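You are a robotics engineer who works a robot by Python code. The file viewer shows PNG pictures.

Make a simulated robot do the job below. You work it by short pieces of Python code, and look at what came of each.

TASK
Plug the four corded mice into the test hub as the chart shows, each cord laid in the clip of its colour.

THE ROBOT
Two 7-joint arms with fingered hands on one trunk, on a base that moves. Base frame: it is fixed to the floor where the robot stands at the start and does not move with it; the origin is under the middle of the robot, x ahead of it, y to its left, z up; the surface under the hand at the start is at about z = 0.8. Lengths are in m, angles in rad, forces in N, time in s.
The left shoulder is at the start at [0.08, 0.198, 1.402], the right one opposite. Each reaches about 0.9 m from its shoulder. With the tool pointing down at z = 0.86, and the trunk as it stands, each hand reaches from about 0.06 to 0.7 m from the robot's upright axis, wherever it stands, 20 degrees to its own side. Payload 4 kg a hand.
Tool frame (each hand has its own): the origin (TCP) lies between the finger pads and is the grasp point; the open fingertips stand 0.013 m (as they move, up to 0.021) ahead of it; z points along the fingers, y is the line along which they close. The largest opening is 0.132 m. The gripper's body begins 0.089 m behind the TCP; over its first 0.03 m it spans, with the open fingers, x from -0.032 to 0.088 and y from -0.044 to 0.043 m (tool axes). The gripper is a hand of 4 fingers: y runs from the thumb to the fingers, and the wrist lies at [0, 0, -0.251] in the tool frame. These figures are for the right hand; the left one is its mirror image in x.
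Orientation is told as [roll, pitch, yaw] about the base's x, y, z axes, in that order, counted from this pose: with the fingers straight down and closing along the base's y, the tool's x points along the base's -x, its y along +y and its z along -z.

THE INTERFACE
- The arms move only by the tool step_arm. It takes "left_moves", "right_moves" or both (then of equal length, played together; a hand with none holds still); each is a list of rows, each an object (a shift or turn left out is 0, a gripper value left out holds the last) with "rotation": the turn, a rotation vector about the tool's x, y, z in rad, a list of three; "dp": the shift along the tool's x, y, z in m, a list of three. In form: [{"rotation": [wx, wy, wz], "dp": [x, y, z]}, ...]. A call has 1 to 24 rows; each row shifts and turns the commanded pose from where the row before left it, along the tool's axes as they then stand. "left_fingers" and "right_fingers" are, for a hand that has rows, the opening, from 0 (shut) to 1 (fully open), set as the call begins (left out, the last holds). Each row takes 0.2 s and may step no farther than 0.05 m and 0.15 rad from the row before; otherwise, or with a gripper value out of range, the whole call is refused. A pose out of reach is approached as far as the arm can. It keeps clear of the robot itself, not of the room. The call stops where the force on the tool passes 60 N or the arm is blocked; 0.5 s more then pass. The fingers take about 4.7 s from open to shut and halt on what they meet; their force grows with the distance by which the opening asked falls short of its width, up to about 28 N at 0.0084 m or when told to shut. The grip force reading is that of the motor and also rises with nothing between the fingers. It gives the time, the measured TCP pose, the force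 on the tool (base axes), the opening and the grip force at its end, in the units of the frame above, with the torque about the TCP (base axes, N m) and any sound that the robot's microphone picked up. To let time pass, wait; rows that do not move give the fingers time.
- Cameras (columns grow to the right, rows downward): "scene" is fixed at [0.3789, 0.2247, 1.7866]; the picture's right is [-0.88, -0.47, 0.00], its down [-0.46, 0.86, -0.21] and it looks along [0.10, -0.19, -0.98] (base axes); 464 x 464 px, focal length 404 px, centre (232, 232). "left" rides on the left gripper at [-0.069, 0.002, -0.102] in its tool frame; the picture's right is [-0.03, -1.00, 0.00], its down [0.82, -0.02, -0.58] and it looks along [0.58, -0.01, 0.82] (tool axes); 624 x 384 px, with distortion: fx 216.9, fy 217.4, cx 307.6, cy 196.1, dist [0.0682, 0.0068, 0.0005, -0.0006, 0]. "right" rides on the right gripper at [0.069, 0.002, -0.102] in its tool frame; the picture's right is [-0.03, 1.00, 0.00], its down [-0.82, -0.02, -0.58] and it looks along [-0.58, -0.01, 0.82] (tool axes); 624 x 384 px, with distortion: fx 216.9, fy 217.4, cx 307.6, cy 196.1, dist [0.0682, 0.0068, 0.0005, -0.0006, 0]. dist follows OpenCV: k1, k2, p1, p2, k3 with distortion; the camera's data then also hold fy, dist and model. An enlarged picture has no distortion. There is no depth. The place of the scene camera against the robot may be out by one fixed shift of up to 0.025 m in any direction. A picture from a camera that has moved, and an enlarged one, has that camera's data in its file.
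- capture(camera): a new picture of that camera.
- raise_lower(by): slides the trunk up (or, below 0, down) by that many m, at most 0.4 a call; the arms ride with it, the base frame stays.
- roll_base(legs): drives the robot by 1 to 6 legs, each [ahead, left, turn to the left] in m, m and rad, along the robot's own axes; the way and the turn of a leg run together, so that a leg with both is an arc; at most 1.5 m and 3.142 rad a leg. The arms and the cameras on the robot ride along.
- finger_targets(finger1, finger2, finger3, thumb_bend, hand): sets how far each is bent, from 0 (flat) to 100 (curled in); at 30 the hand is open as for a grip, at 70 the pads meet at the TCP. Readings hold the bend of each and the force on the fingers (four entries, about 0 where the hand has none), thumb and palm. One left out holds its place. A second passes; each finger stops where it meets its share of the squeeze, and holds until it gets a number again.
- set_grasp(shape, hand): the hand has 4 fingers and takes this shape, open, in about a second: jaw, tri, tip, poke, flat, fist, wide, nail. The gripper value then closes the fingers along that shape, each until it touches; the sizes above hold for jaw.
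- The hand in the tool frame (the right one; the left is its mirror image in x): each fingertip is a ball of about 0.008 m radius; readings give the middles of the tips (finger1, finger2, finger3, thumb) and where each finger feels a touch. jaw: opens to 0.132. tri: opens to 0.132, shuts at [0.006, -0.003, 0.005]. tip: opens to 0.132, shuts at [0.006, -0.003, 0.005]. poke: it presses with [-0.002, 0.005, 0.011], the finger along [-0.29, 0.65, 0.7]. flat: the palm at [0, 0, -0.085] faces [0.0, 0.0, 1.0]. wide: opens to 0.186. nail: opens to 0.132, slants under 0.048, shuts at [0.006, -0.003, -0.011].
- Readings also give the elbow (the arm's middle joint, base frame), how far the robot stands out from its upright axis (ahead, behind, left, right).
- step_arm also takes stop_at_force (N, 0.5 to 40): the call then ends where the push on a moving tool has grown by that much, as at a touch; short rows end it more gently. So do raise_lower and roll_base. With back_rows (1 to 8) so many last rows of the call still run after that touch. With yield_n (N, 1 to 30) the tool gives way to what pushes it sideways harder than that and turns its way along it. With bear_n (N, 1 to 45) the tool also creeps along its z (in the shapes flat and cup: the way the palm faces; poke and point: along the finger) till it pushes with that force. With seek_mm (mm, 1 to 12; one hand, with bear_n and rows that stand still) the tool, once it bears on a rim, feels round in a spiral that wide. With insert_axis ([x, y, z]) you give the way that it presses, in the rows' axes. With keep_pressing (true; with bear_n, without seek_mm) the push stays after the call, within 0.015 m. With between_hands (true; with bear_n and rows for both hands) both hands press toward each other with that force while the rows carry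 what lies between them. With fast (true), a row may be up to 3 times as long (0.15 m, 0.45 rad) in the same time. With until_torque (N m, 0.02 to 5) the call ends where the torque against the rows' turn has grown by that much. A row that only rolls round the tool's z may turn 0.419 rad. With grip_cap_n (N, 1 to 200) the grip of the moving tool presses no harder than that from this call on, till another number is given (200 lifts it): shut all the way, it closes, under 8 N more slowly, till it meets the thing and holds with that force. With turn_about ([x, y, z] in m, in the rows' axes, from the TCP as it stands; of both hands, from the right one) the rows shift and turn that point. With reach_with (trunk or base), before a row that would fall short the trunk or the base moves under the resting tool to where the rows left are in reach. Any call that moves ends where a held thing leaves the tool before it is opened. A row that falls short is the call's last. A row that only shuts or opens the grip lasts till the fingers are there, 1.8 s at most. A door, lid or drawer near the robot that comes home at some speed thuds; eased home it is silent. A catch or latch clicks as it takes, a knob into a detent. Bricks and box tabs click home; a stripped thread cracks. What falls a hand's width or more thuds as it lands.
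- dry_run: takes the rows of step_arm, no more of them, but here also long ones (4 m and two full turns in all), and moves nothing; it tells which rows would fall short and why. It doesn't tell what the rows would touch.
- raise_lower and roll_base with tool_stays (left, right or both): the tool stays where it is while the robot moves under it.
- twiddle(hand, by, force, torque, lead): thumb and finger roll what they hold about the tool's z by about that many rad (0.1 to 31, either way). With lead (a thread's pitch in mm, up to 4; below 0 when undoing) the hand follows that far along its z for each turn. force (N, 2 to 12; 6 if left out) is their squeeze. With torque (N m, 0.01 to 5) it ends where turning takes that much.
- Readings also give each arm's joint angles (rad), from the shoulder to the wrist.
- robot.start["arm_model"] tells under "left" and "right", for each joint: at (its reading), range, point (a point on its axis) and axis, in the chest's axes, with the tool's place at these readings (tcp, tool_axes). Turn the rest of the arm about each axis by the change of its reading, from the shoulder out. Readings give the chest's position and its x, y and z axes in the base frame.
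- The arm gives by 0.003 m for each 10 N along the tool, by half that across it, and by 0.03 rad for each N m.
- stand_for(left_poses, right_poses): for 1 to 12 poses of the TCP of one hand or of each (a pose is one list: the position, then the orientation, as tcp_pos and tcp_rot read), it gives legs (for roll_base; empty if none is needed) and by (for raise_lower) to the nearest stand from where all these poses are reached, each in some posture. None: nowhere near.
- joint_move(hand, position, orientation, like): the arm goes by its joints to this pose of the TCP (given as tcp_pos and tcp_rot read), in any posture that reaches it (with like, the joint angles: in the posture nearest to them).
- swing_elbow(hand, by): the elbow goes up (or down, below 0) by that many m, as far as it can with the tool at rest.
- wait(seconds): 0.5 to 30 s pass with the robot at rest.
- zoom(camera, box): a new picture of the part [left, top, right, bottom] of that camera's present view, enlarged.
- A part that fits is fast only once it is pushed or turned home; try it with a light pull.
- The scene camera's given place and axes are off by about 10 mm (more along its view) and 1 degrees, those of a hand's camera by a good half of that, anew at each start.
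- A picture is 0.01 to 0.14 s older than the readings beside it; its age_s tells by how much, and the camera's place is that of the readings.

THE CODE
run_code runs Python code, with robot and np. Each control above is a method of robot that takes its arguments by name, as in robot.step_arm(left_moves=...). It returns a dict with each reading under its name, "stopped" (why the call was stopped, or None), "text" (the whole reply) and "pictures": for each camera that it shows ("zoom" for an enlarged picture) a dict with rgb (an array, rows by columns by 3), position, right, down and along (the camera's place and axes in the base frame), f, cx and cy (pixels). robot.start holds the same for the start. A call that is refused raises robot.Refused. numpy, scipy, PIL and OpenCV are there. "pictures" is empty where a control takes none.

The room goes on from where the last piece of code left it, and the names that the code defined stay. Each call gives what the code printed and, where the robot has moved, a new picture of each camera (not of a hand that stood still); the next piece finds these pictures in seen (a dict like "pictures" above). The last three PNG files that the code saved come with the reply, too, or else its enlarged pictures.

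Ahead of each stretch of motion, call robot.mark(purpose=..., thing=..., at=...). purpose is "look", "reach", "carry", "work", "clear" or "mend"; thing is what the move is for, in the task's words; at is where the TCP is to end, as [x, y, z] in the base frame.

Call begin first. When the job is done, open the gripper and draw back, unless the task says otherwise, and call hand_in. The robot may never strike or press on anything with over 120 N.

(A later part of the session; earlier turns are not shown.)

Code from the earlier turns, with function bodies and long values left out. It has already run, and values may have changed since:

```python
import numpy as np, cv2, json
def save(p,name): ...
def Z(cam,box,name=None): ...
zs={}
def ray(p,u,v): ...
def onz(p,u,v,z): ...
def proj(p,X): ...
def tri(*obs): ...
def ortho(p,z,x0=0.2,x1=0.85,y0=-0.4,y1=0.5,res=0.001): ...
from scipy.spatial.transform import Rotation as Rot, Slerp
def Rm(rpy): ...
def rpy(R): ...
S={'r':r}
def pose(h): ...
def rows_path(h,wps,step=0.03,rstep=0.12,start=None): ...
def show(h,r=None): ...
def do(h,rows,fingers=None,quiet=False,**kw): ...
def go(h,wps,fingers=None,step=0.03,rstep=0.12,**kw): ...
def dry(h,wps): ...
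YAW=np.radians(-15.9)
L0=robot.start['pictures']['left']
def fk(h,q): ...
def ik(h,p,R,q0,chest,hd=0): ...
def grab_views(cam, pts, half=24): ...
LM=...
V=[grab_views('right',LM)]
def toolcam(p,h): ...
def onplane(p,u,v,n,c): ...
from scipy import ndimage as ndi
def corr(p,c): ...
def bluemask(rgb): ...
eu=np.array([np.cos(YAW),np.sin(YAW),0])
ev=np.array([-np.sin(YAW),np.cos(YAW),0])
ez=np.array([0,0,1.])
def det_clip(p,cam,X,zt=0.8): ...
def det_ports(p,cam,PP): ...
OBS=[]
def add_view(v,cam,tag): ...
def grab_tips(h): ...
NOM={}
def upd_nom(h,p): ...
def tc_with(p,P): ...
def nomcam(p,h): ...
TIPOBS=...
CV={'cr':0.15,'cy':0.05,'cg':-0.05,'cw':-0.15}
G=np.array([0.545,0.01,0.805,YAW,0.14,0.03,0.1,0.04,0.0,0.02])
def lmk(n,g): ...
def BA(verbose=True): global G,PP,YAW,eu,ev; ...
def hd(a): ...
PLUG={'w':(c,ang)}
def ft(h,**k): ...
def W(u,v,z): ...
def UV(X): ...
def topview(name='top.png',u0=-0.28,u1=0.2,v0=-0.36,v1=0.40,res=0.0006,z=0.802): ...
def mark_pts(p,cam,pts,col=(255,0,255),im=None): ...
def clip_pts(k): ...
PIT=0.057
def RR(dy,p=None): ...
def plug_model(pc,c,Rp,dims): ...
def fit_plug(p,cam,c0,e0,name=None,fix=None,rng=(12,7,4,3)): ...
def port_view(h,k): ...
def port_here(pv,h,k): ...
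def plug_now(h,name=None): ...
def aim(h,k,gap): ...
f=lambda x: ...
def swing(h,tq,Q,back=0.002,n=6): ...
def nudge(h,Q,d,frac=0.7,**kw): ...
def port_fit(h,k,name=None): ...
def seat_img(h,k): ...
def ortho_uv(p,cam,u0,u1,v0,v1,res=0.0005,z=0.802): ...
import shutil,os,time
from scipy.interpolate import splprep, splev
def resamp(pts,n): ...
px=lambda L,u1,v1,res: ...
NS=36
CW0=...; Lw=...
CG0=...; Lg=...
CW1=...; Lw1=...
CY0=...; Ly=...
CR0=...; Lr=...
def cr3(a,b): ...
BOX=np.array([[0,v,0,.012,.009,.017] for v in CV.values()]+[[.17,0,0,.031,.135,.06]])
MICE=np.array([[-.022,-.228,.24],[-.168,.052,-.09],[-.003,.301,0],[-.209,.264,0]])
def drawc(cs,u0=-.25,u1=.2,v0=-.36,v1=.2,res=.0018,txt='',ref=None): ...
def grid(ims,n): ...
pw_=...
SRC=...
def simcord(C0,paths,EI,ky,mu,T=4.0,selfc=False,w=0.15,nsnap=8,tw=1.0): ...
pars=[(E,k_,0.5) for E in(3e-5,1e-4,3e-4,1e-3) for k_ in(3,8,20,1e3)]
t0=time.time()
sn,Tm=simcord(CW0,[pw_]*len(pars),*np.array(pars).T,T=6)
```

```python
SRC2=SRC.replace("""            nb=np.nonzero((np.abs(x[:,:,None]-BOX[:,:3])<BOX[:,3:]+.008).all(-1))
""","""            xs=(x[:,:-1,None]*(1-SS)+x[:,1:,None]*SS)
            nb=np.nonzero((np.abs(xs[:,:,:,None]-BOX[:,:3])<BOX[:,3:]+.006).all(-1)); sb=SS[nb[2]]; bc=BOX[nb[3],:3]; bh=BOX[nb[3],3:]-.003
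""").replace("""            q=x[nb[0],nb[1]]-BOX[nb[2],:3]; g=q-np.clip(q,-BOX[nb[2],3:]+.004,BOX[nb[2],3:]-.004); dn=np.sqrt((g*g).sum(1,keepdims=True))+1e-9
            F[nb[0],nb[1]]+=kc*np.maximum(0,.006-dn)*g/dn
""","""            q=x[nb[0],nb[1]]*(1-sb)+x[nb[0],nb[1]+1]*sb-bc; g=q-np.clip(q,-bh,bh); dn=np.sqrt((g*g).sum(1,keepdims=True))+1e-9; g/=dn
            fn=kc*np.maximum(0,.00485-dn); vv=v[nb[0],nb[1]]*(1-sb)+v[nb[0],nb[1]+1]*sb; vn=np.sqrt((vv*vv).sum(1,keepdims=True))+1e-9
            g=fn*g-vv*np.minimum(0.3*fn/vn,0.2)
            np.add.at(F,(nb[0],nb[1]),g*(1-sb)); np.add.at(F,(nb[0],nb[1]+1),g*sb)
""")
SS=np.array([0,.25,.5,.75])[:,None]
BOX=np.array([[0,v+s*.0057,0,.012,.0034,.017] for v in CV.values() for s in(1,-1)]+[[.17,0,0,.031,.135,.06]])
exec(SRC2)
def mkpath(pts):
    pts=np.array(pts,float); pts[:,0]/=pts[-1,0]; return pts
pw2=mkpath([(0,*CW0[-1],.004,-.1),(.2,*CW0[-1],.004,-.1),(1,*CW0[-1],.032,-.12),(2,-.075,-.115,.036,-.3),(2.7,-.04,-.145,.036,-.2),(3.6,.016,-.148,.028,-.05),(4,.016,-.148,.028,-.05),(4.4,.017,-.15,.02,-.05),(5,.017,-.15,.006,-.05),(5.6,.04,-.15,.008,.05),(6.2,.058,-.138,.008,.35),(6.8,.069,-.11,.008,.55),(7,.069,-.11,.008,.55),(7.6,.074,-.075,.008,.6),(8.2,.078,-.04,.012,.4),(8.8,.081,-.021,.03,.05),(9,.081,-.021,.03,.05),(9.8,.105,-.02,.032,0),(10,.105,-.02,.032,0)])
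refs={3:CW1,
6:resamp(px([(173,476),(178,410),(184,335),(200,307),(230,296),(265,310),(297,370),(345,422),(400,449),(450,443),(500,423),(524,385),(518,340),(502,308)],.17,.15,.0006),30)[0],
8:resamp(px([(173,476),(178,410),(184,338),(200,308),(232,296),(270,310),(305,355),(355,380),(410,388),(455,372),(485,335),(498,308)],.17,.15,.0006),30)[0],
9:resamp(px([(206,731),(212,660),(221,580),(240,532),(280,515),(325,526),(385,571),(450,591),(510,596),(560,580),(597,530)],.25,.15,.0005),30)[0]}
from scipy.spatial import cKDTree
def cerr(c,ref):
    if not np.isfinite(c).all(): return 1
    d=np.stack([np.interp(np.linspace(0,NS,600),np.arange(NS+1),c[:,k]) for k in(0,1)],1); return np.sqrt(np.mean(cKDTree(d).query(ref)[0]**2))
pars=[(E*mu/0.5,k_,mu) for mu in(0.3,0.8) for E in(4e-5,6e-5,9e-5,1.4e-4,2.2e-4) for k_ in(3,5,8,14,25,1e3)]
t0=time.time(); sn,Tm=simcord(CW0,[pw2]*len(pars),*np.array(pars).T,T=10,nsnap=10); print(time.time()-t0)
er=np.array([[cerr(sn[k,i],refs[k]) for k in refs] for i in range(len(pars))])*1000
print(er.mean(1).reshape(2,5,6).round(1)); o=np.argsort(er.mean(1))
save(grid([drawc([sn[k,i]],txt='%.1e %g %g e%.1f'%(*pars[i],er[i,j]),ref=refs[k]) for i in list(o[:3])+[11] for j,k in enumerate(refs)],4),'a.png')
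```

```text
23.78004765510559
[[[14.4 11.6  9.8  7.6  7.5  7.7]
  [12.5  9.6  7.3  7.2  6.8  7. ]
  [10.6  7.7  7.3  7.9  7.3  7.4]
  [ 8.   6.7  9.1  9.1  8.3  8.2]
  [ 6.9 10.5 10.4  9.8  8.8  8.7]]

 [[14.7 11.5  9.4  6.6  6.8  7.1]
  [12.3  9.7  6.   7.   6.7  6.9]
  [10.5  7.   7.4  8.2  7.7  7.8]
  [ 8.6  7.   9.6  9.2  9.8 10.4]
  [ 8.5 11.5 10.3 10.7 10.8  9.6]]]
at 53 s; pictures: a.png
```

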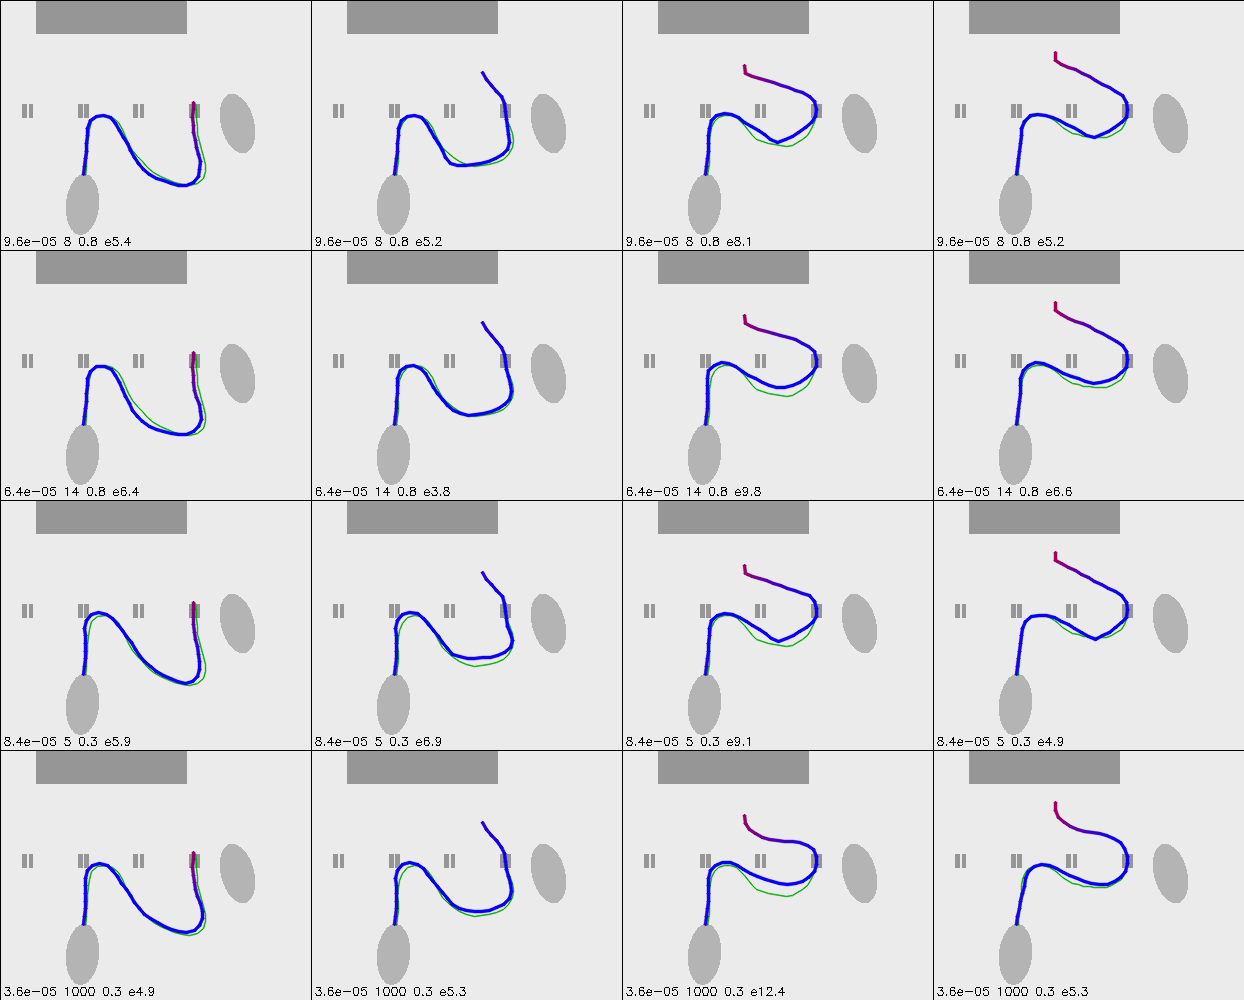

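```python
HYP=[(3.6e-5,1e3,.3),(9.6e-5,1e3,.8),(8e-5,12,.8),(3.6e-5,12,.3)]
def timed(stages):
    # each stage takes one time unit; points are spaced by distance
    out=[(0,*stages[0][0])]
    for k,st in enumerate(stages):
        P=np.array([out[-1][1:]]+list(st),float); d=np.cumsum(np.linalg.norm(np.diff(P,axis=0)*[1,1,1,.04],axis=1)+.006)
        out+=[(k+0.95*s/d[-1],*p) for s,p in zip(d,P[1:])]; out.append((k+1,*P[-1]))
    return mkpath(out)
def runc(C0,cands,T=10,names='abc',view={},show=None,hyp=HYP):
    ns=len(cands[0]); paths=[timed(c) for c in cands for h in hyp]; pr=np.array([h for c in cands for h in hyp])
    sn,Tm=simcord(C0,paths,*pr.T,T=T,nsnap=ns,selfc=True)
    for ci in range(min(len(cands),len(names))):
        save(grid([drawc([sn[k,ci*len(hyp)+j]],txt='c%d h%d s%d T%.2f'%(ci,j,k,Tm[ci*len(hyp)+j,0]),**view) for j in range(len(hyp)) for k in (show or range(ns))],len(show) if show else ns),names[ci]+'.png')
    return sn,Tm
g0=(*CG0[-1],.004,.23); gup=(*CG0[-1],.03,.23)
def tail(vc,vp): return [[(.016,vc,.024,0),(.017,vc,.006,0)],[(.045,vc,.008,0),(.075,vc+(vp-vc)*.7,.012,.4*np.sign(vp-vc)),(.09,vp,.032,0),(.105,vp,.032,0)]]
G1=[[g0,gup,(.06,-.25,.08,.3),(.02,-.15,.08,.3)],[(-.02,-.07,.05,.1),(-.022,-.05,.022,0)],[(-.022,-.05,.022,0)]]+tail(-.05,-.1)
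G2=[[g0,gup,(.1,-.27,.19,.4),(.1,-.1,.19,.8)],[(.05,-.02,.15,1.2),(-.06,-.04,.08,1.5)],[(-.1,-.05,.04,.8),(-.07,-.05,.03,0),(-.022,-.05,.022,0)]]+tail(-.05,-.1)
G3=[[g0,gup,(.12,-.27,.1,.6),(.11,-.1,.15,1.4),(.06,.08,.1,1.8)],[(-.06,.06,.05,2.2),(-.17,-.02,.04,2.2)],[(-.15,-.03,.04,.8),(-.09,-.05,.03,0),(-.022,-.05,.022,0)]]+tail(-.05,-.1)
t0=time.time(); sn,Tm=runc(CG0,[G1,G2,G3],view=dict(u0=-.2,v1=.12)); print(time.time()-t0)
```

```text
9.666247606277466
at 53 s; pictures: a.png, b.png, c.png
```

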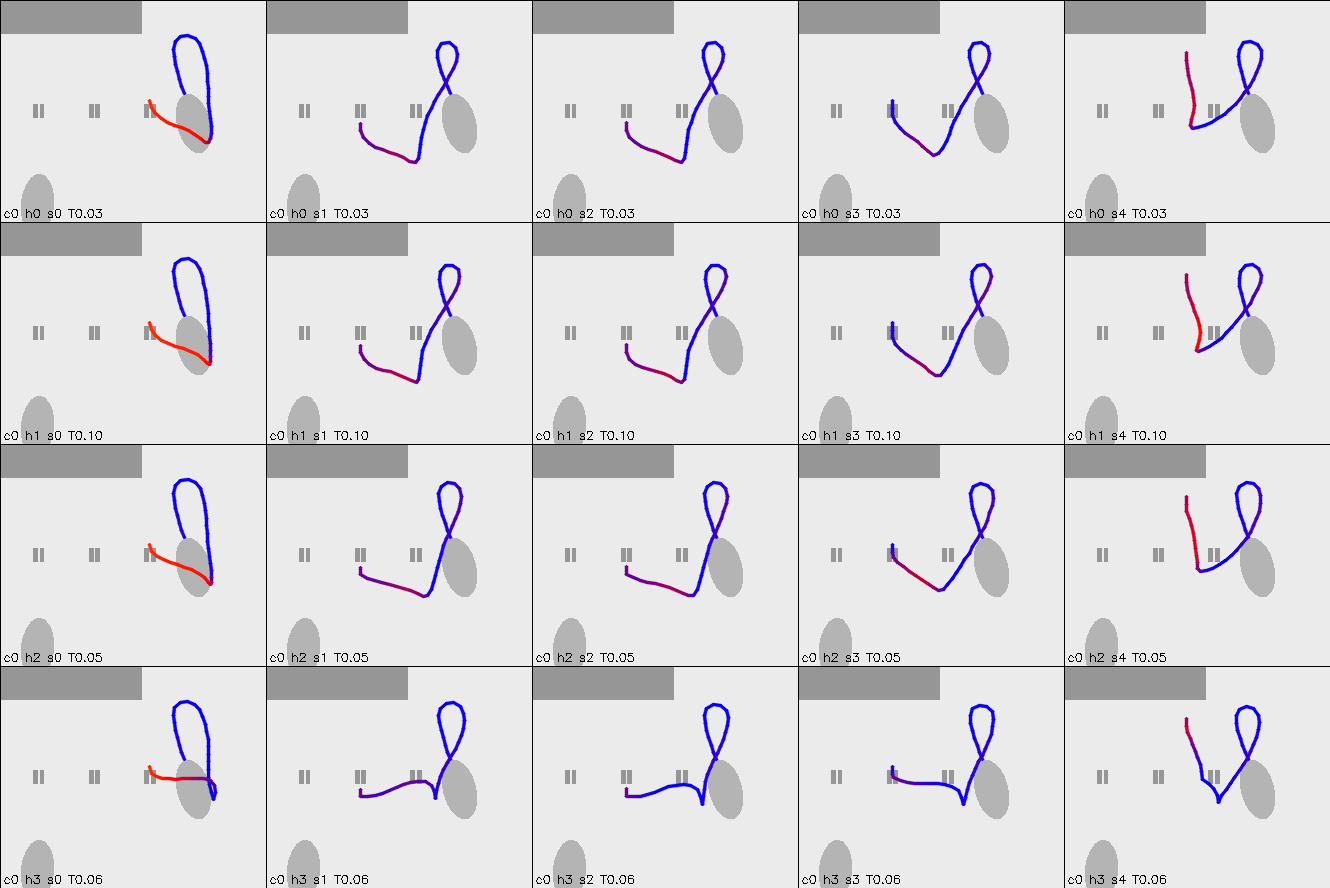

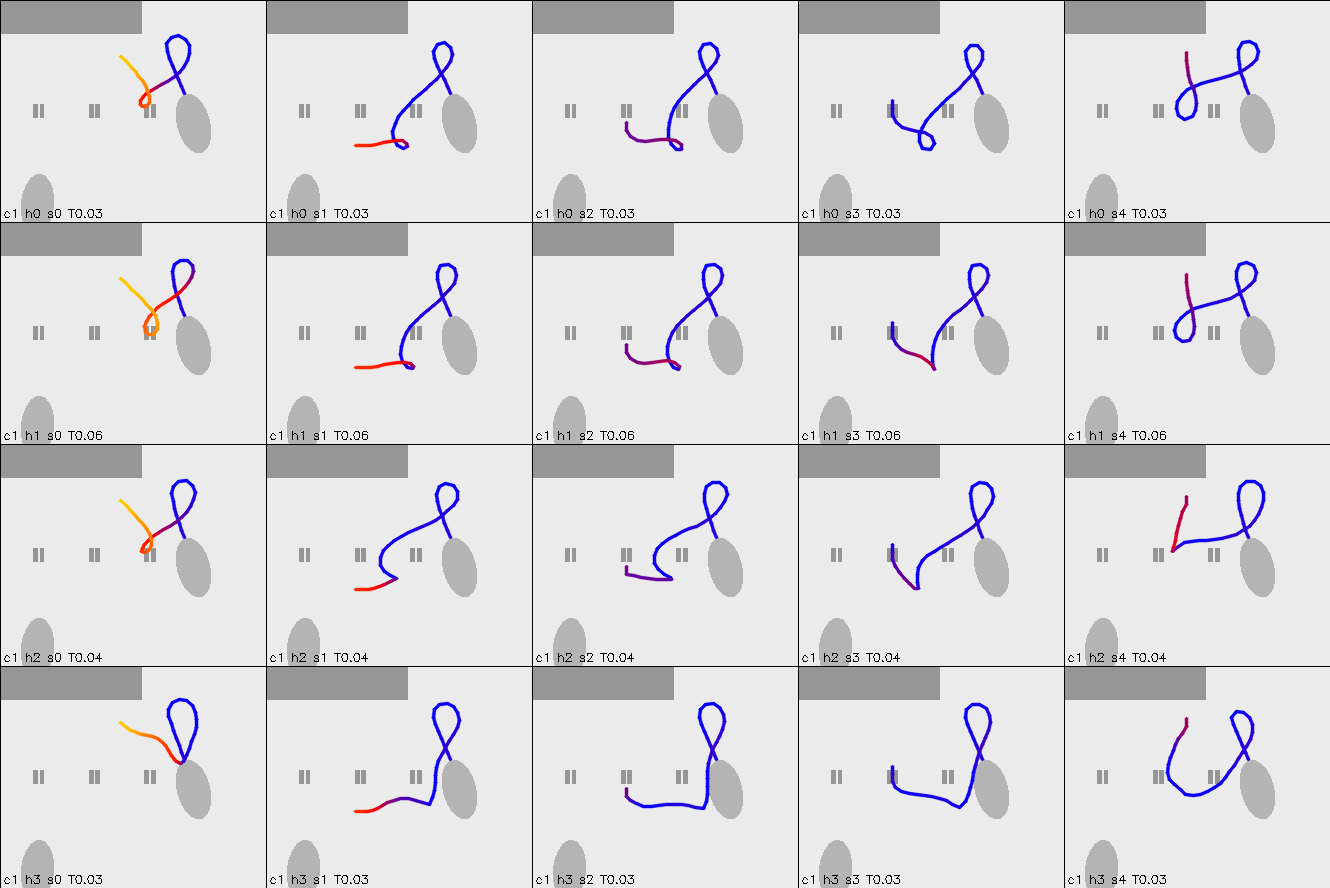

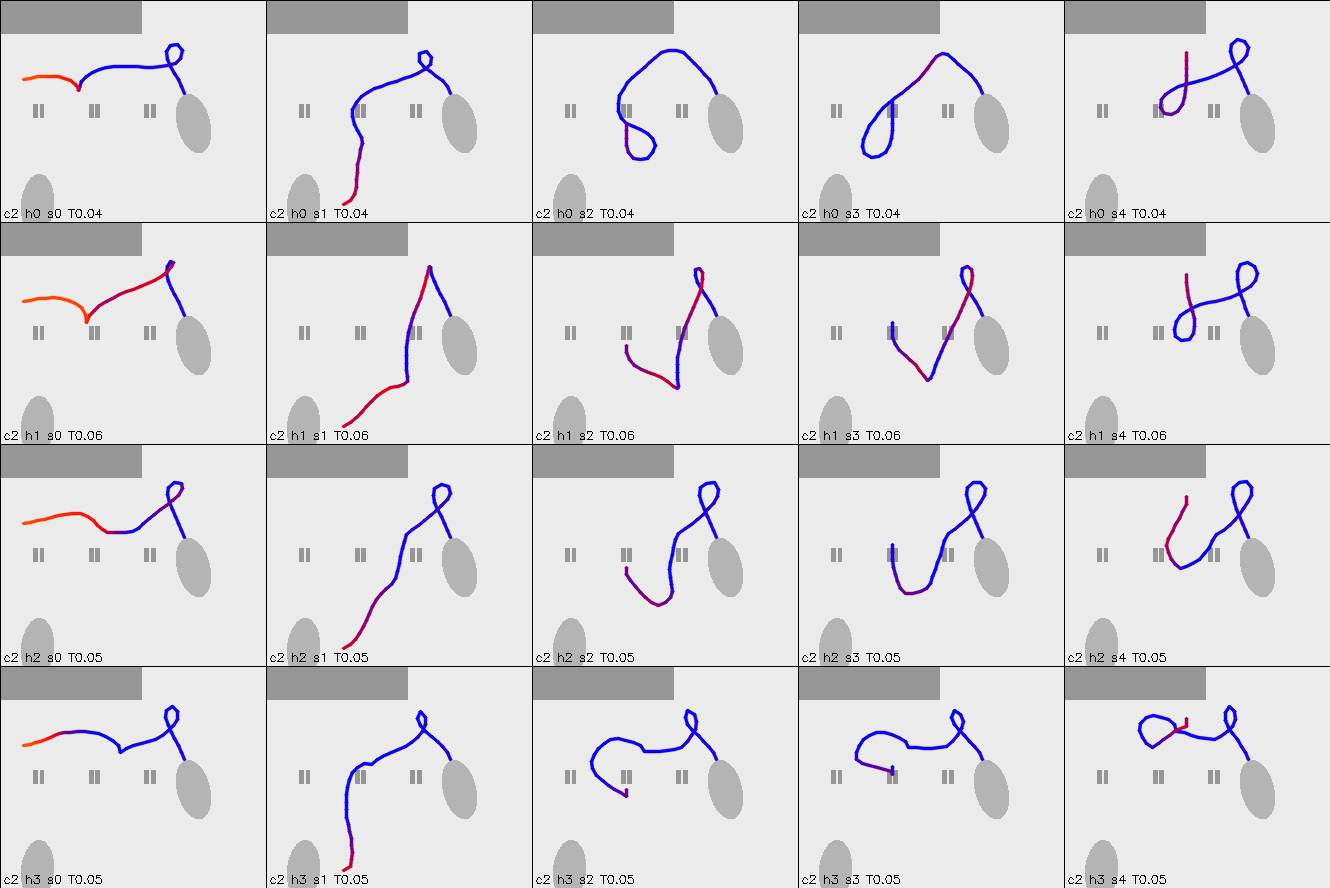

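```python
r0=(*CR0[-1],.004,0); y0=(*CY0[-1],.004,0)
def lay(vc): return [(.016,vc,.025,0),(.017,vc,.009,0)]
R1=[[r0,(*CR0[-1],.03,0),(-.06,.152,.03,0),(-.02,.15,.021,0)],lay(.15),[(.04,.15,.01,0),(.058,.138,.01,-.35),(.069,.11,.01,-.55)],[(.074,.075,.01,-.6),(.078,.04,.012,-.4)],[(.085,.02,.032,0),(.105,.02,.032,0)]]
vw=dict(u0=-.28,v1=.36,v0=-.1)
sn,Tm=runc(CR0,[R1],view=vw,names='a')
ytail=[lay(.05),[(.045,.05,.01,0),(.075,.085,.012,.4)],[(.09,.1,.032,0),(.105,.1,.032,0)]]
Y1=[[y0,(*CY0[-1],.04,0),(.07,.18,.11,0),(.04,.09,.11,0)],[(-.01,.045,.06,0),(-.02,.05,.021,0)]]+ytail
Y2=[[y0,(*CY0[-1],.04,0),(.09,.17,.13,0),(.09,.03,.13,-.3)],[(0,.02,.07,-.2),(-.02,.05,.021,0)]]+ytail
sn,Tm=runc(CY0,[Y1,Y2],view=dict(u0=-.2,v1=.36,v0=-.1),names='bc')
yy=Z('scene',[75,230,185,340]); print(np.abs(cv2.GaussianBlur(yy['rgb'],(0,0),1.5).astype(float)-cv2.GaussianBlur(zs['y']['rgb'],(0,0),1.5)).max())
```

```text
27.0
at 53 s; pictures: a.png, b.png, c.png
```

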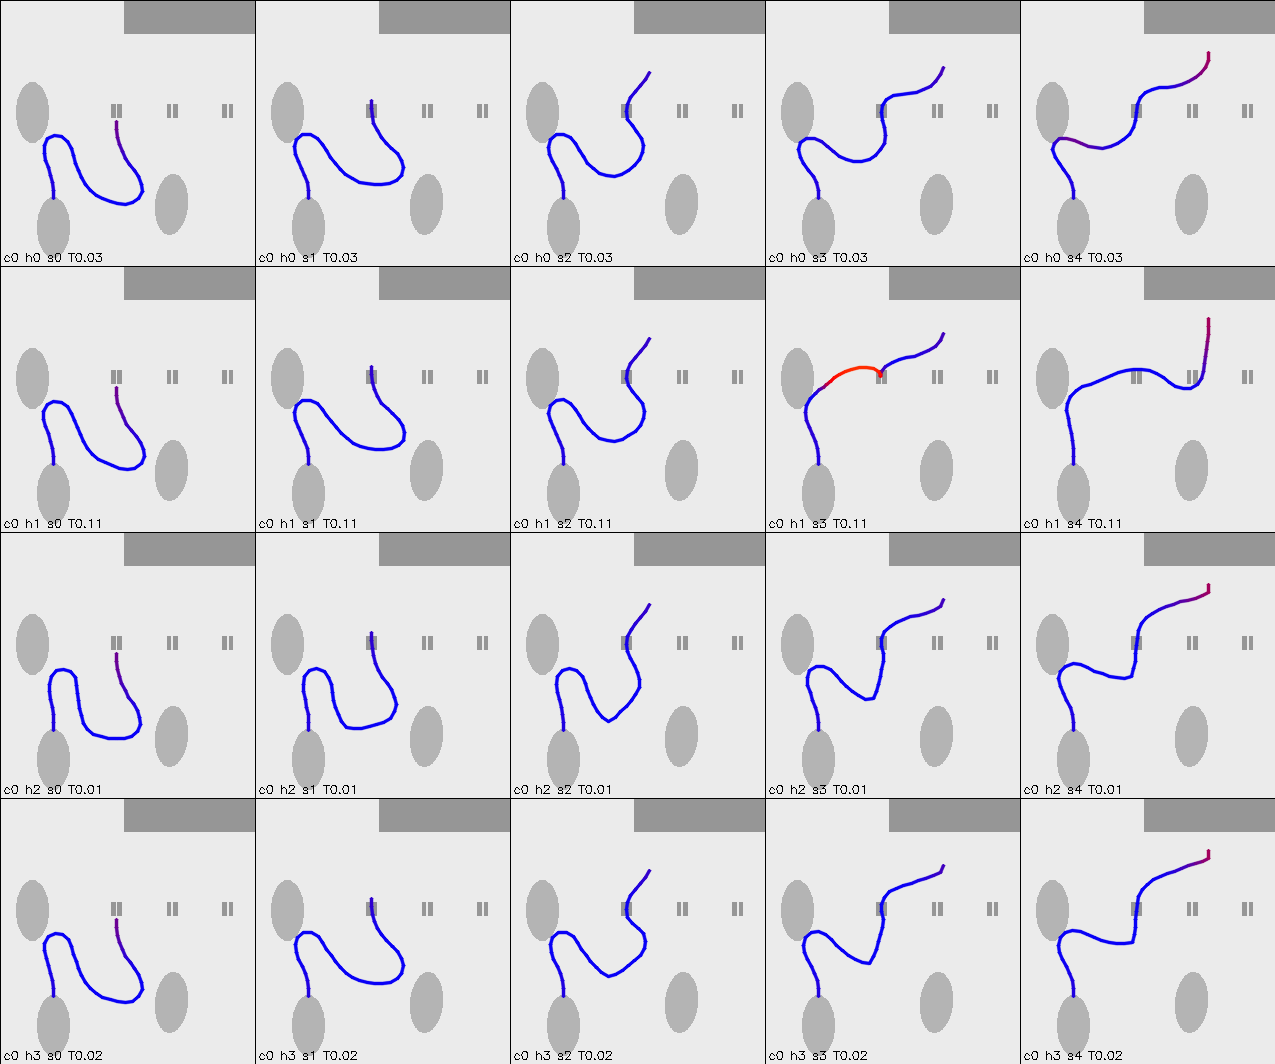

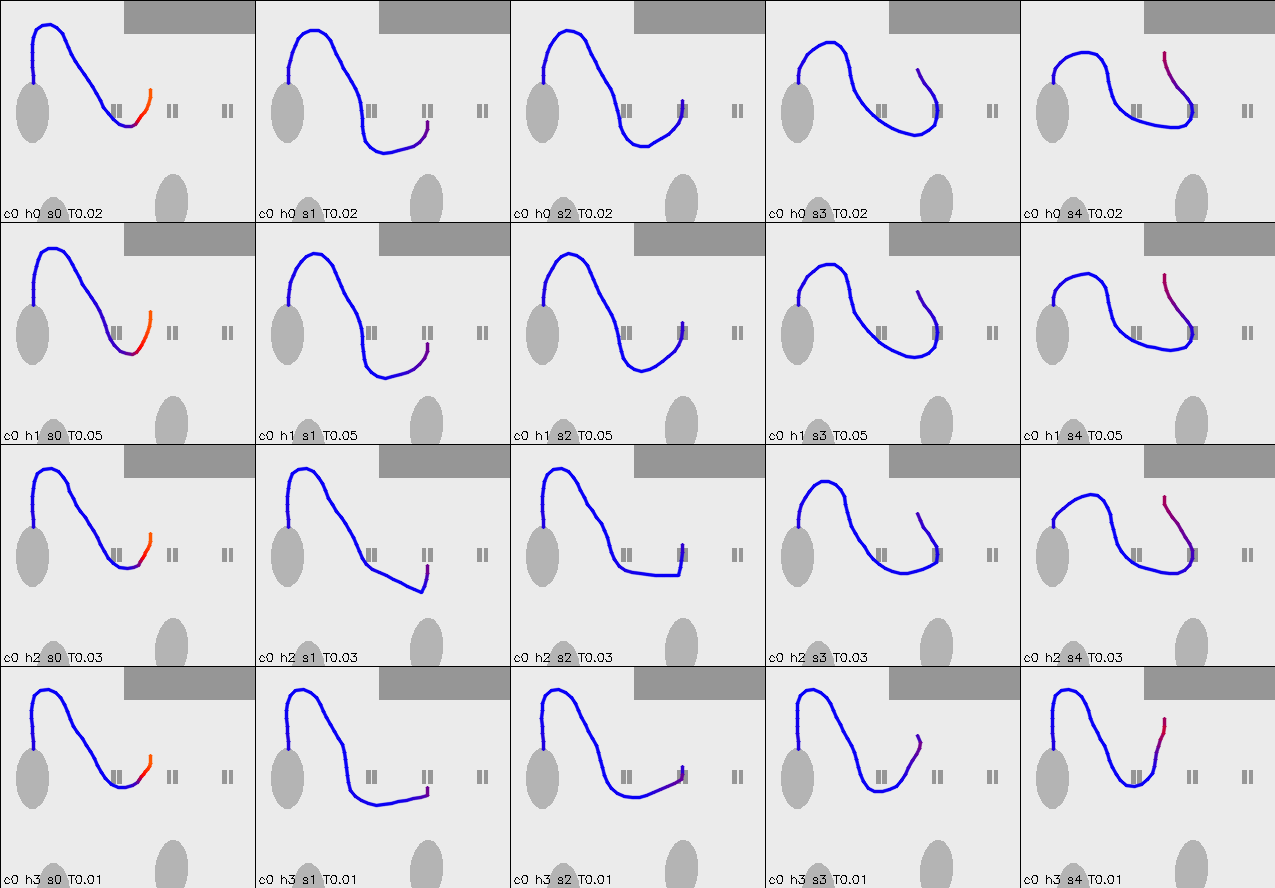

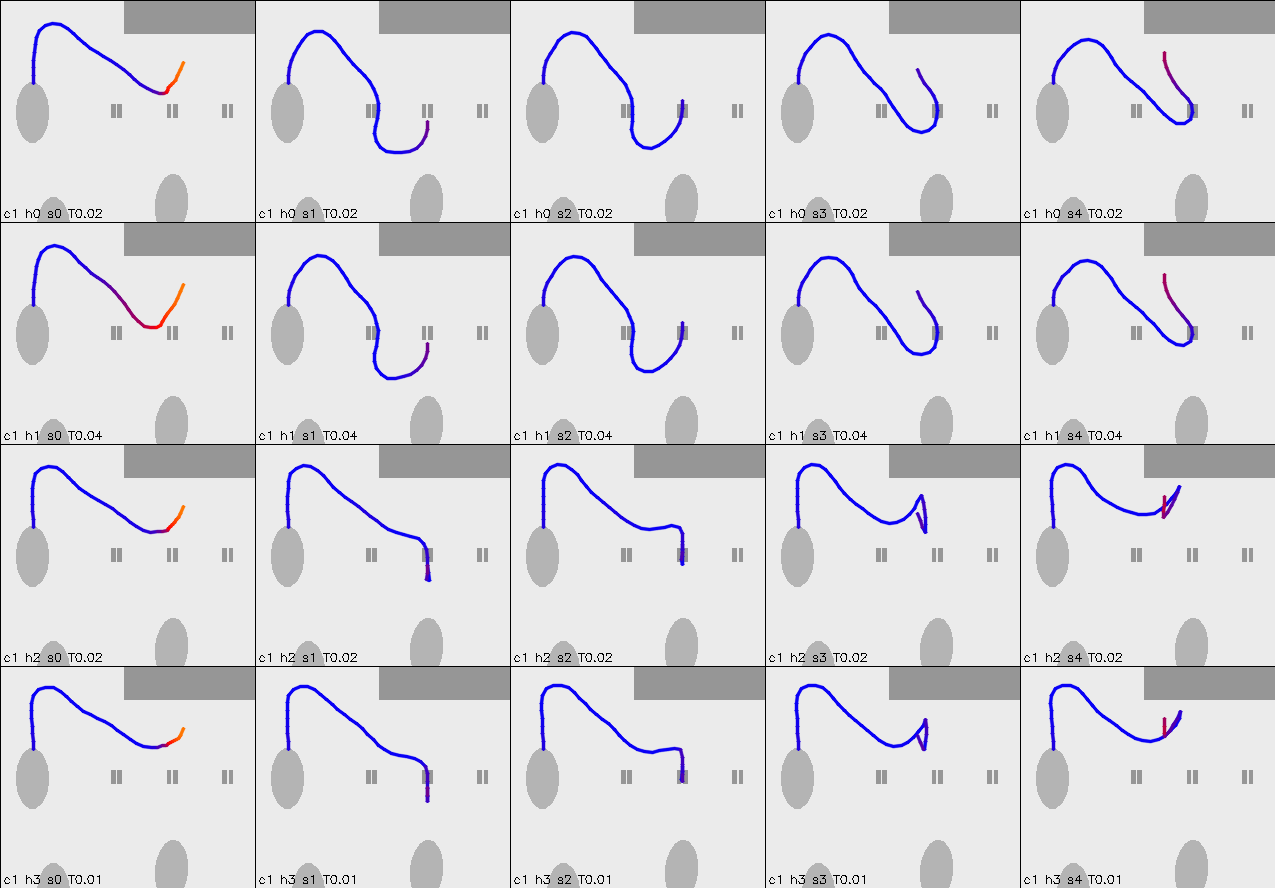

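```python
def RL(dy,p=None): return Rot.from_euler('z',YAW+dy).as_matrix()@Rot.from_euler('y',PIT if p is None else p).as_matrix()@Rm([0,0,np.pi])
lw=[(W(-0.17,0.17,0.93),RL(-1.43,0.0)),(W(-0.135,0.163,0.945),RL(0))]
lrows=rows_path('left',lw,0.03,0.13); print(len(lrows))
tx=robot.dry_run(left_moves=lrows)['text']; print(tx)
q,R=pose('right')
rw=[(q+ez*0.02-eu*0.006,None,0.007),(q+ez*0.06-eu*0.02-ev*0.02,RR(0),0.016),(W(0.075,-0.20,0.935),RR(0.15),0.024),(W(0.075,-0.303,0.945),RR(0.23),0.018)]
rrows=rows_path('right',rw); print(len(rrows))
n=max(len(lrows),len(rrows))
if 'fall short' not in tx and n<=24:
    robot.mark(purpose='clear',thing='white mouse plug',at=(q+ez*0.06).tolist())
    ft('right',finger2=61,finger3=61)
    robot.mark(purpose='reach',thing='red mouse plug (left hand), green mouse plug (right hand)',at=W(-0.133,0.163,0.814).tolist())
    S['r']=robot.step_arm(left_moves=lrows+[{}]*(n-len(lrows)),right_moves=rrows+[{}]*(n-len(rrows)),left_fingers=0.3,right_fingers=0.3)
    show('left'); show('right')
    topview('b.png');
```

```text
24
left hand would fall short: row 10, 14, 17, 20, 23 (row 10: joint 3, 6 at its end (1 is at the shoulder); short by 0.009 m and 0.122 rad; the last pose is in reach with the trunk moved by 0.05 m; with reach_with the robot looks for a place from which the rows are in reach)
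left fingertips at the last pose, as now bent (base frame): [[0.422, 0.133, 0.943], [0.456, 0.123, 0.941], [0.497, 0.265, 0.941], [0.462, 0.275, 0.943]]
20
at 53 s; pictures: scene
```

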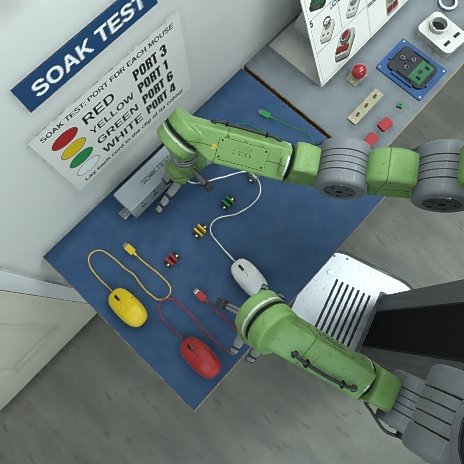

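```python
lw=[(W(-0.17,0.17,0.898),RL(-1.43,0.0)),(W(-0.135,0.163,0.895),RL(0))]
lrows=rows_path('left',lw,0.03,0.13)
q,R=pose('right')
rw=[(q+ez*0.02-eu*0.006,None,0.007),(q+ez*0.055-eu*0.02-ev*0.02,RR(0),0.016),(W(0.075,-0.20,0.905),RR(0.15),0.02),(W(0.075,-0.303,0.905),RR(0.23),0.016)]
rrows=rows_path('right',rw); n=max(len(lrows),len(rrows)); print(n)
lrows+=[{}]*(n-len(lrows)); rrows+=[{}]*(n-len(rrows))
tx=robot.dry_run(left_moves=lrows,right_moves=rrows)['text']; print(tx)
if 'fall short' not in tx and n<=24:
    robot.mark(purpose='clear',thing='white mouse plug',at=(q+ez*0.055).tolist())
    ft('right',finger2=61,finger3=61)
    robot.mark(purpose='reach',thing='red mouse plug (left hand), green mouse plug (right hand)',at=W(-0.133,0.163,0.814).tolist())
    S['r']=robot.step_arm(left_moves=lrows,right_moves=rrows,left_fingers=0.3,right_fingers=0.3)
    show('left'); show('right')
    topview('b.png');
```

```text
24
every row is in reach
left fingertips at the last pose, as now bent (base frame): [[0.422, 0.133, 0.894], [0.457, 0.123, 0.892], [0.497, 0.265, 0.892], [0.463, 0.275, 0.894]]
right fingertips at the last pose, as now bent (base frame): [[0.52, -0.204, 0.921], [0.551, -0.295, 0.903], [0.549, -0.322, 0.903], [0.51, -0.405, 0.92]]
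t 53.6 stopped None
  tcp_pos [0.6423, -0.0407, 0.8335]
  tcp_rot [0.049, -0.059, -0.351]
  force [-0.6, 0.2, -0.3]
  moment [0.01, -0.03, -0.02]
  finger_gap 0.1866
  grip_force 0.1
  bend [0.0, 61.0, 61.0, 28.0]
  finger forces [0.0, 0.1, 0.1, 0.0, 0.1, 0.0]
  fingertips [[0.0173, 0.103, -0.0131], [-0.0171, 0.0233, 0.0056], [-0.018, -0.0226, 0.0038], [0.0178, -0.0989, -0.0111]]
  joint angles [-0.269, 0.572, 0.506, 0.668, 2.457, 2.051, 1.501]
  ['left_mean force: [-0.05, 0.06, 0.13]', 'right_mean force: [0.43, -0.29, -0.14]', 'chest position: [0.0017, 0.0005, 1.2554]']
t 59.4 stopped None
  tcp_pos [0.4604, 0.1985, 0.8984]
  tcp_rot [0.0, -0.053, 2.865]
  force [0.2, 0.4, 1.0]
  moment [0.03, 0.01, 0.01]
  finger_gap 0.0404
  grip_force 0.1
  bend [58.0, 58.0, 58.0, 58.0]
  finger forces [0.1, 0.0, 0.0, 0.1, 0.1, 0.0]
  fingertips [[-0.0185, 0.0279, 0.0051], [0.0177, 0.0278, 0.0058], [0.0185, -0.0277, 0.0044], [-0.0175, -0.0275, 0.0046]]
  joint angles [-0.005, -0.398, 1.497, 0.916, 1.81, 2.882, -0.023]
  ["left joints allow a turn about the tool's z of: [3.142, -2.967]", "right joints allow a turn about the tool's z of: [2.793, -3.491]", 'chest position: [0.0034, 0.0009, 1.2511]']
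t 59.4 stopped None
  tcp_pos [0.5333, -0.3067, 0.9073]
  tcp_rot [-0.001, 0.056, -0.051]
  force [-0.5, 0.1, 0.0]
  moment [0.01, 0.0, -0.04]
  finger_gap 0.0397
  grip_force 0.1
  bend [58.0, 58.0, 58.0, 58.0]
  finger forces [0.0, 0.1, 0.0, 0.1, 0.0, 0.0]
  fingertips [[0.0183, 0.0279, 0.0053], [-0.0176, 0.028, 0.0057], [-0.0181, -0.0272, 0.0051], [0.0177, -0.0272, 0.0047]]
  joint angles [0.23, 0.038, 1.353, 0.531, 2.063, 2.601, 0.321]
  ["left joints allow a turn about the tool's z of: [3.142, -2.967]", "right joints allow a turn about the tool's z of: [2.793, -3.491]", 'chest position: [0.0034, 0.0009, 1.2511]']
at 59 s; pictures: scene, right, left, b.png
```

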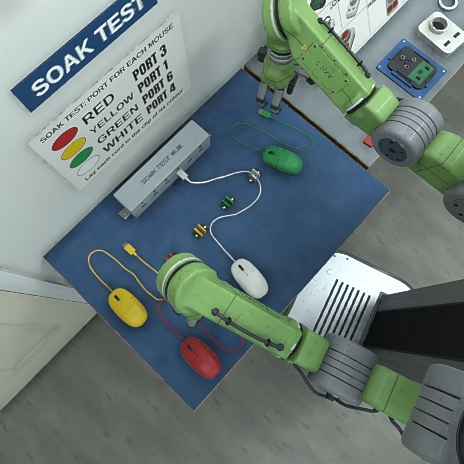

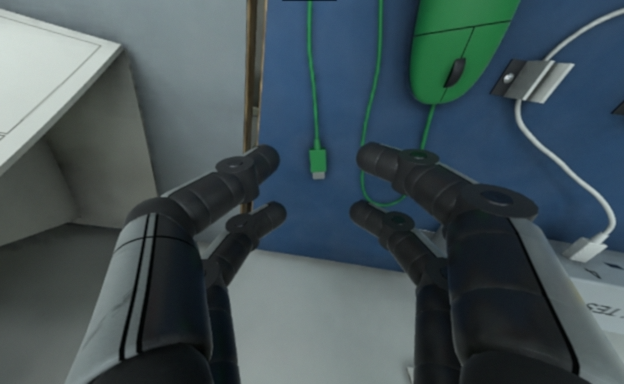

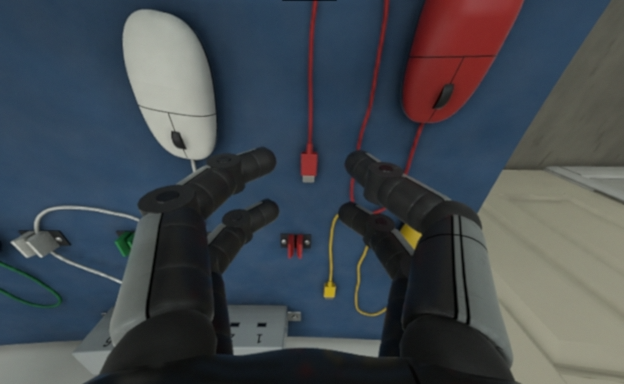

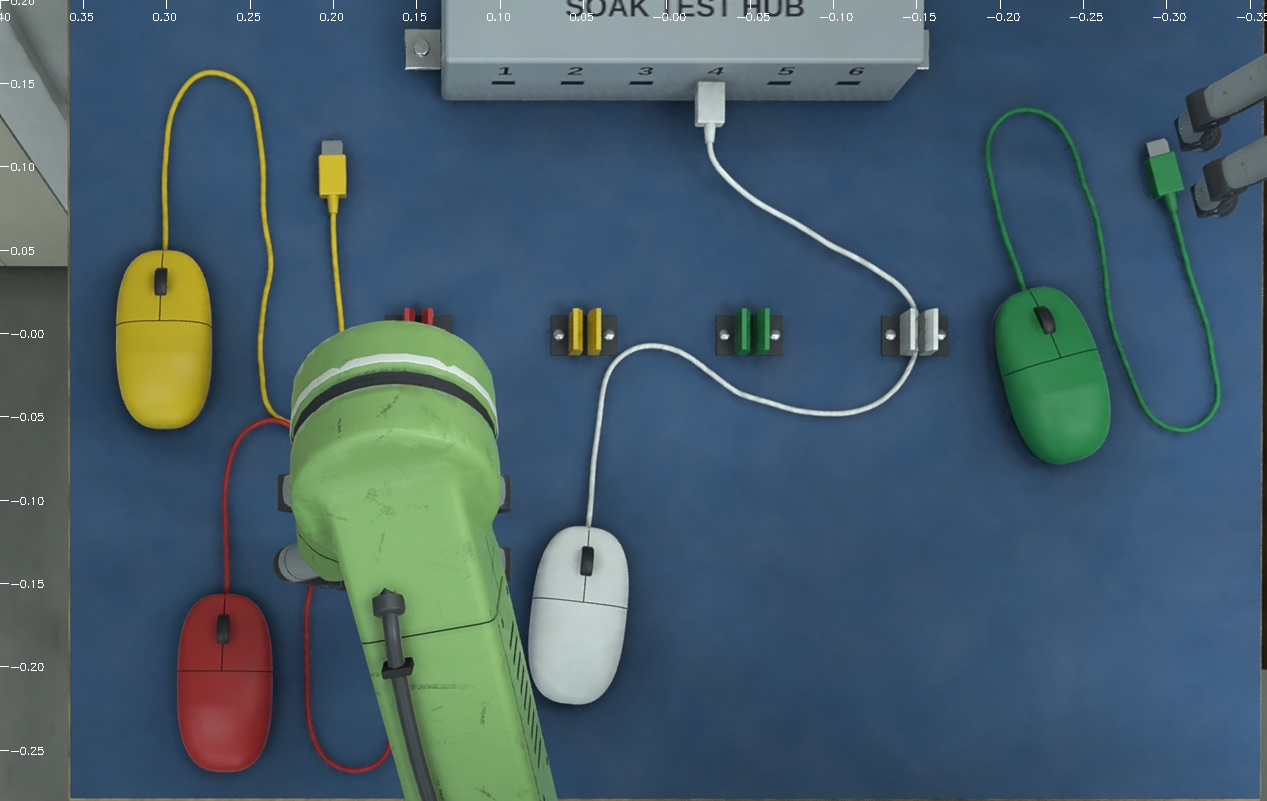

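```python
NOM['left']=[tc_with(L0,(np.array(robot.start['left_tcp_pos']),Rm(robot.start['left_tcp_rot']))),tc_with(seen['left'],pose('left'))]
m=np.mean(NOM['right'],0); Mz=np.diag([-1.,1,1]); print(np.array(NOM['left']),m)
NOM['left'].append(np.r_[-0.069,0.002,-0.1017,np.mean(NOM['left'],0)[3:]]); NOM['left'].append(NOM['left'][-1])
VL=[grab_views('left',LM)]
tl=Z('left',[225,138,395,242],'a.png')
save(np.vstack([np.hstack([VL[0]['cr']['rgb'],VL[0]['p12']['rgb']]),np.hstack([VL[0]['cw']['rgb'],Z('right',[480,45,584,109])['rgb']])]),'b.png')
gview=Z('right',[266,130,370,194])
```

```text
[[-0.0674  0.0019 -0.1018 -0.0255 -0.9997 -0.0001  0.8161 -0.0207 -0.5776
   0.5773 -0.0149  0.8164]
 [-0.0692  0.0012 -0.1018 -0.0226 -0.9998 -0.0013  0.8168 -0.0177 -0.5766
   0.5764 -0.0141  0.8171]] [ 0.0689  0.0021 -0.1014 -0.0242  0.9997  0.0006 -0.8165 -0.0195 -0.577
 -0.5769 -0.0144  0.8168]
at 59 s; pictures: a.png, b.png
```

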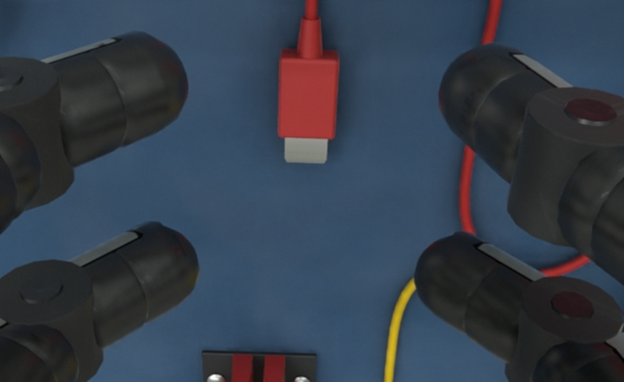

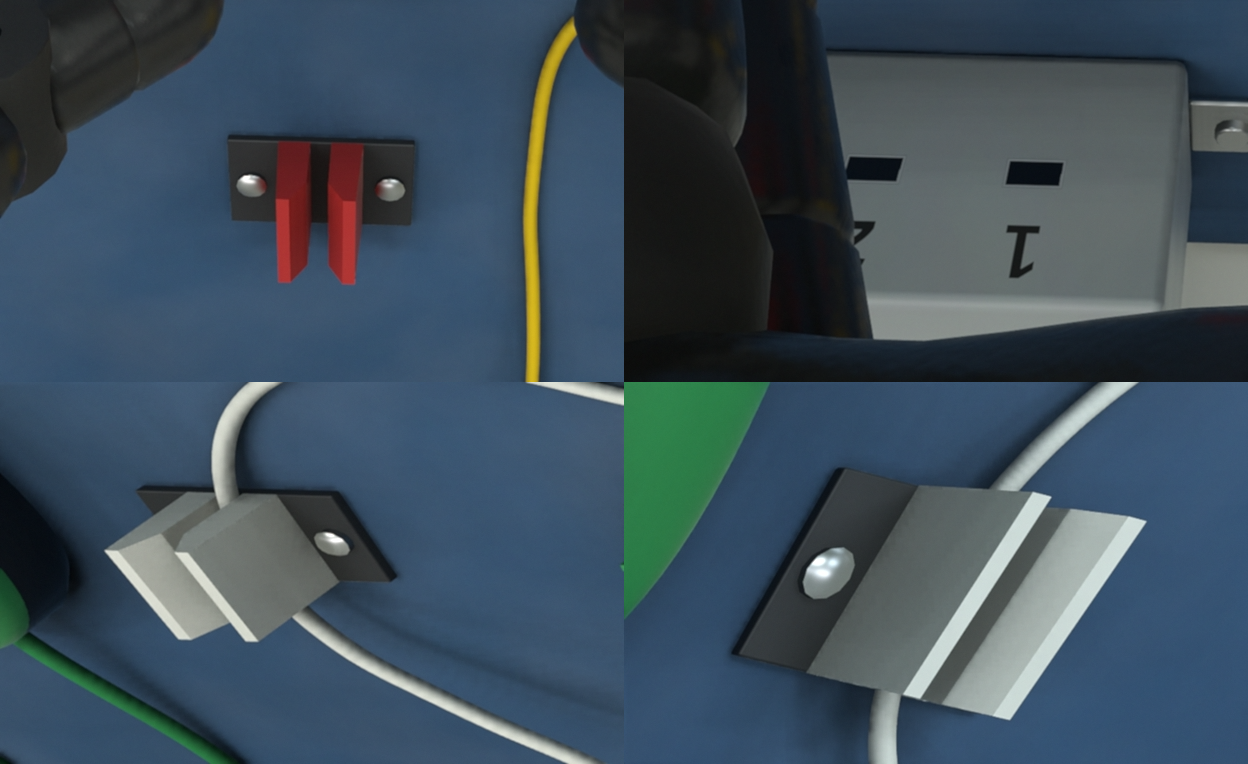

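```python
TIPOBS+=[('left',tl,[-0.018,0.0277,0.005],[(153,37),(172,52),(185,72),(188,90),(180,114)]),('left',tl,[-0.018,-0.0277,0.005],[(462,54),(446,73),(439,98),(444,121)]),
('left',tl,[0.018,0.0277,0.005],[(178,231),(193,247),(199,268),(192,291)]),('left',tl,[0.018,-0.0277,0.005],[(437,240),(421,255),(415,276),(421,298)])]
OBS+=[('left','l0',VL[0]['cr'],'crR',(229,135.5)),('left','l0',VL[0]['cr'],'crL',(414,141.5)),('left','l0',VL[0]['cw'],'cwR',(141,104)),('left','l0',VL[0]['cw'],'cwL',(338,109)),('left','l0',VL[0]['p12'],'p1',(411,173.5))]
BA()
pc=corr(VL[0]['cr'],'left'); u_r=UV(onz(pc,321,138,0.8))[0]
for nm,uv in [('plate top',(250,141.5)),('wall top',(309,180)),('top in L',(289,198)),('top out L',(277,198)),('top in R',(343,199.5)),('top out R',(356,200))]: print(nm,UV(onplane(pc,*uv,eu,W(u_r,0,0)@eu)))
rz=Z('left',[257,133,361,197])
x,rs,v1=fit_plug(rz,'left',onz(corr(tl,'left'),308,94,0.804),[0,0,YAW],fix=[.005,.005,.0003,.002,.002,.2]); print(UV(x[:3]),x[5]-YAW,rs); PLUG['r']=(x[:3],x[5])
x,rs,v2=fit_plug(gview,'right',onz(corr(seen['right'],'right'),318,161,0.804),[0,0,YAW+.24],fix=[.005,.005,.0003,.002,.002,.2]); print(UV(x[:3]),x[5]-YAW,rs); PLUG['g']=(x[:3],x[5])
save(np.vstack([v1,v2]),'a.png')
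ql=np.array(S['r']['left_joint angles'])
for cz in (1.25,1.22,1.2):
    for pit in (0.057,0,-0.05):
        print(cz,pit,ik('left',W(0.113,0.02,0.838),RL(0,pit),ql,np.array([0.002,0,cz])))
```

```text
G [ 0.5457  0.005   0.8    -0.2754  0.1393  0.0315  0.0994  0.0401 -0.0001
  0.0196] 
sd [0.0005 0.0003 0.0004 0.0022 0.0004 0.0004 0.0002 0.0001 0.0001 0.0001]
{'right': array([-0.0053,  0.0005,  0.0026,  0.0085, -0.0079, -0.0051]), 'left': array([ 0.0007, -0.0012, -0.0076,  0.001 , -0.0129, -0.0125]), 'scene': array([ 0.0031,  0.    ,  0.0091,  0.0182, -0.0028,  0.0152])} rad 0.008023112045830385
sd cal [0.0003 0.0003 0.0004 0.0022 0.0018 0.0017 0.0005 0.0007 0.0012 0.0044
 0.0037 0.0026]
rms [np.float64(0.48), np.float64(0.33), np.float64(0.72)]
{'l0': array([ 0.0002,  0.0014, -0.    , -0.0013,  0.0001, -0.0005]), 'r0': array([-0.0001, -0.0002, -0.0004, -0.0001, -0.001 , -0.0007]), 'r1': array([-0.0001, -0.    ,  0.0006, -0.0008, -0.0021, -0.0003]), 'r2': array([ 0.0002, -0.0001, -0.0008, -0.0009,  0.0021, -0.0001]), 'r3': array([-0.0002,  0.0006,  0.0006,  0.0009, -0.0001,  0.0001]), 'r4': array([-0.0001, -0.0003,  0.0001,  0.0019, -0.0007, -0.0002]), 'r5': array([ 0.0002,  0.0001, -0.0001, -0.0005,  0.0007, -0.0002]), 'r6': array([-0.    , -0.    , -0.0003, -0.0004,  0.0003,  0.0003]), 'r7': array([ 0.0002, -0.001 ,  0.0001,  0.0015,  0.0005, -0.0002])}
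plate top [-0.0147  0.1339  0.8017]
wall top [-0.0147  0.1471  0.8127]
top in L [-0.0147  0.1434  0.818 ]
top out L [-0.0147  0.141   0.8181]
top in R [-0.0147  0.1543  0.818 ]
top out R [-0.0147  0.1569  0.818 ]
[-0.1132  0.163   0.8039] -0.007510646901389528 {'ft': -0.04, 'mf': 0.05, 'ms': 0.04, 'rb': 0.0, 'rel': 0.08, 'sf': -0.0, 'sr': -0.0, 'sv': -0.06}
[ 0.0947 -0.2968  0.8049] 0.26727131407747423 {'ft': -0.01, 'mf': -0.0, 'ms': 0.06, 'rb': 0.01, 'rel': 0.08, 'sf': 0.0, 'sr': 0.0, 'sv': -0.01}
1.25 0.057 (array([-0.337 ,  1.2522, -0.1304,  0.3422,  2.5656,  1.8375,  1.052 ]), np.float64(0.0012725771275181835), np.float64(0.0033643936249711085))
1.25 0 (array([-0.3385,  0.9835,  0.1717,  0.4243,  2.5199,  1.9236,  1.0116]), np.float64(0.000221857041967033), np.float64(0.00047910982952395546))
1.25 -0.05 (array([-0.3398,  0.8479,  0.3083,  0.4806,  2.5112,  1.9344,  1.0073]), np.float64(0.00014880728989963206), np.float64(0.00027462022272681843))
1.22 0.057 (array([-0.337 ,  1.1411,  0.0537,  0.3843,  2.4814,  2.0045,  0.9683]), np.float64(0.0003504237314702278), np.float64(0.0008506836282661862))
1.22 0 (array([-0.3385,  0.9496,  0.2588,  0.4549,  2.4555,  2.0457,  0.9472]), np.float64(0.00017283008312979315), np.float64(0.0003545985248802586))
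1.22 -0.05 (array([-0.3398,  0.8321,  0.3739,  0.5075,  2.4519,  2.0463,  0.9478]), np.float64(0.00012799340047003595), np.float64(0.00022682984716210897))
1.2 0.057 (array([-0.337 ,  1.1098,  0.1241,  0.4041,  2.4325,  2.093 ,  0.9196]), np.float64(0.0002670466094531045), np.float64(0.0006252300870491063))
1.2 0 (array([-0.3384,  0.942 ,  0.3006,  0.4702,  2.4128,  2.121 ,  0.9046]), np.float64(0.0001557596576558097), np.float64(0.0003122305435466364))
1.2 -0.05 (array([-0.3398,  0.8317,  0.4076,  0.5212,  2.4115,  2.1176,  0.9073]), np.float64(0.000119429022299977), np.float64(0.0002080228927469489))
at 59 s; pictures: a.png
```

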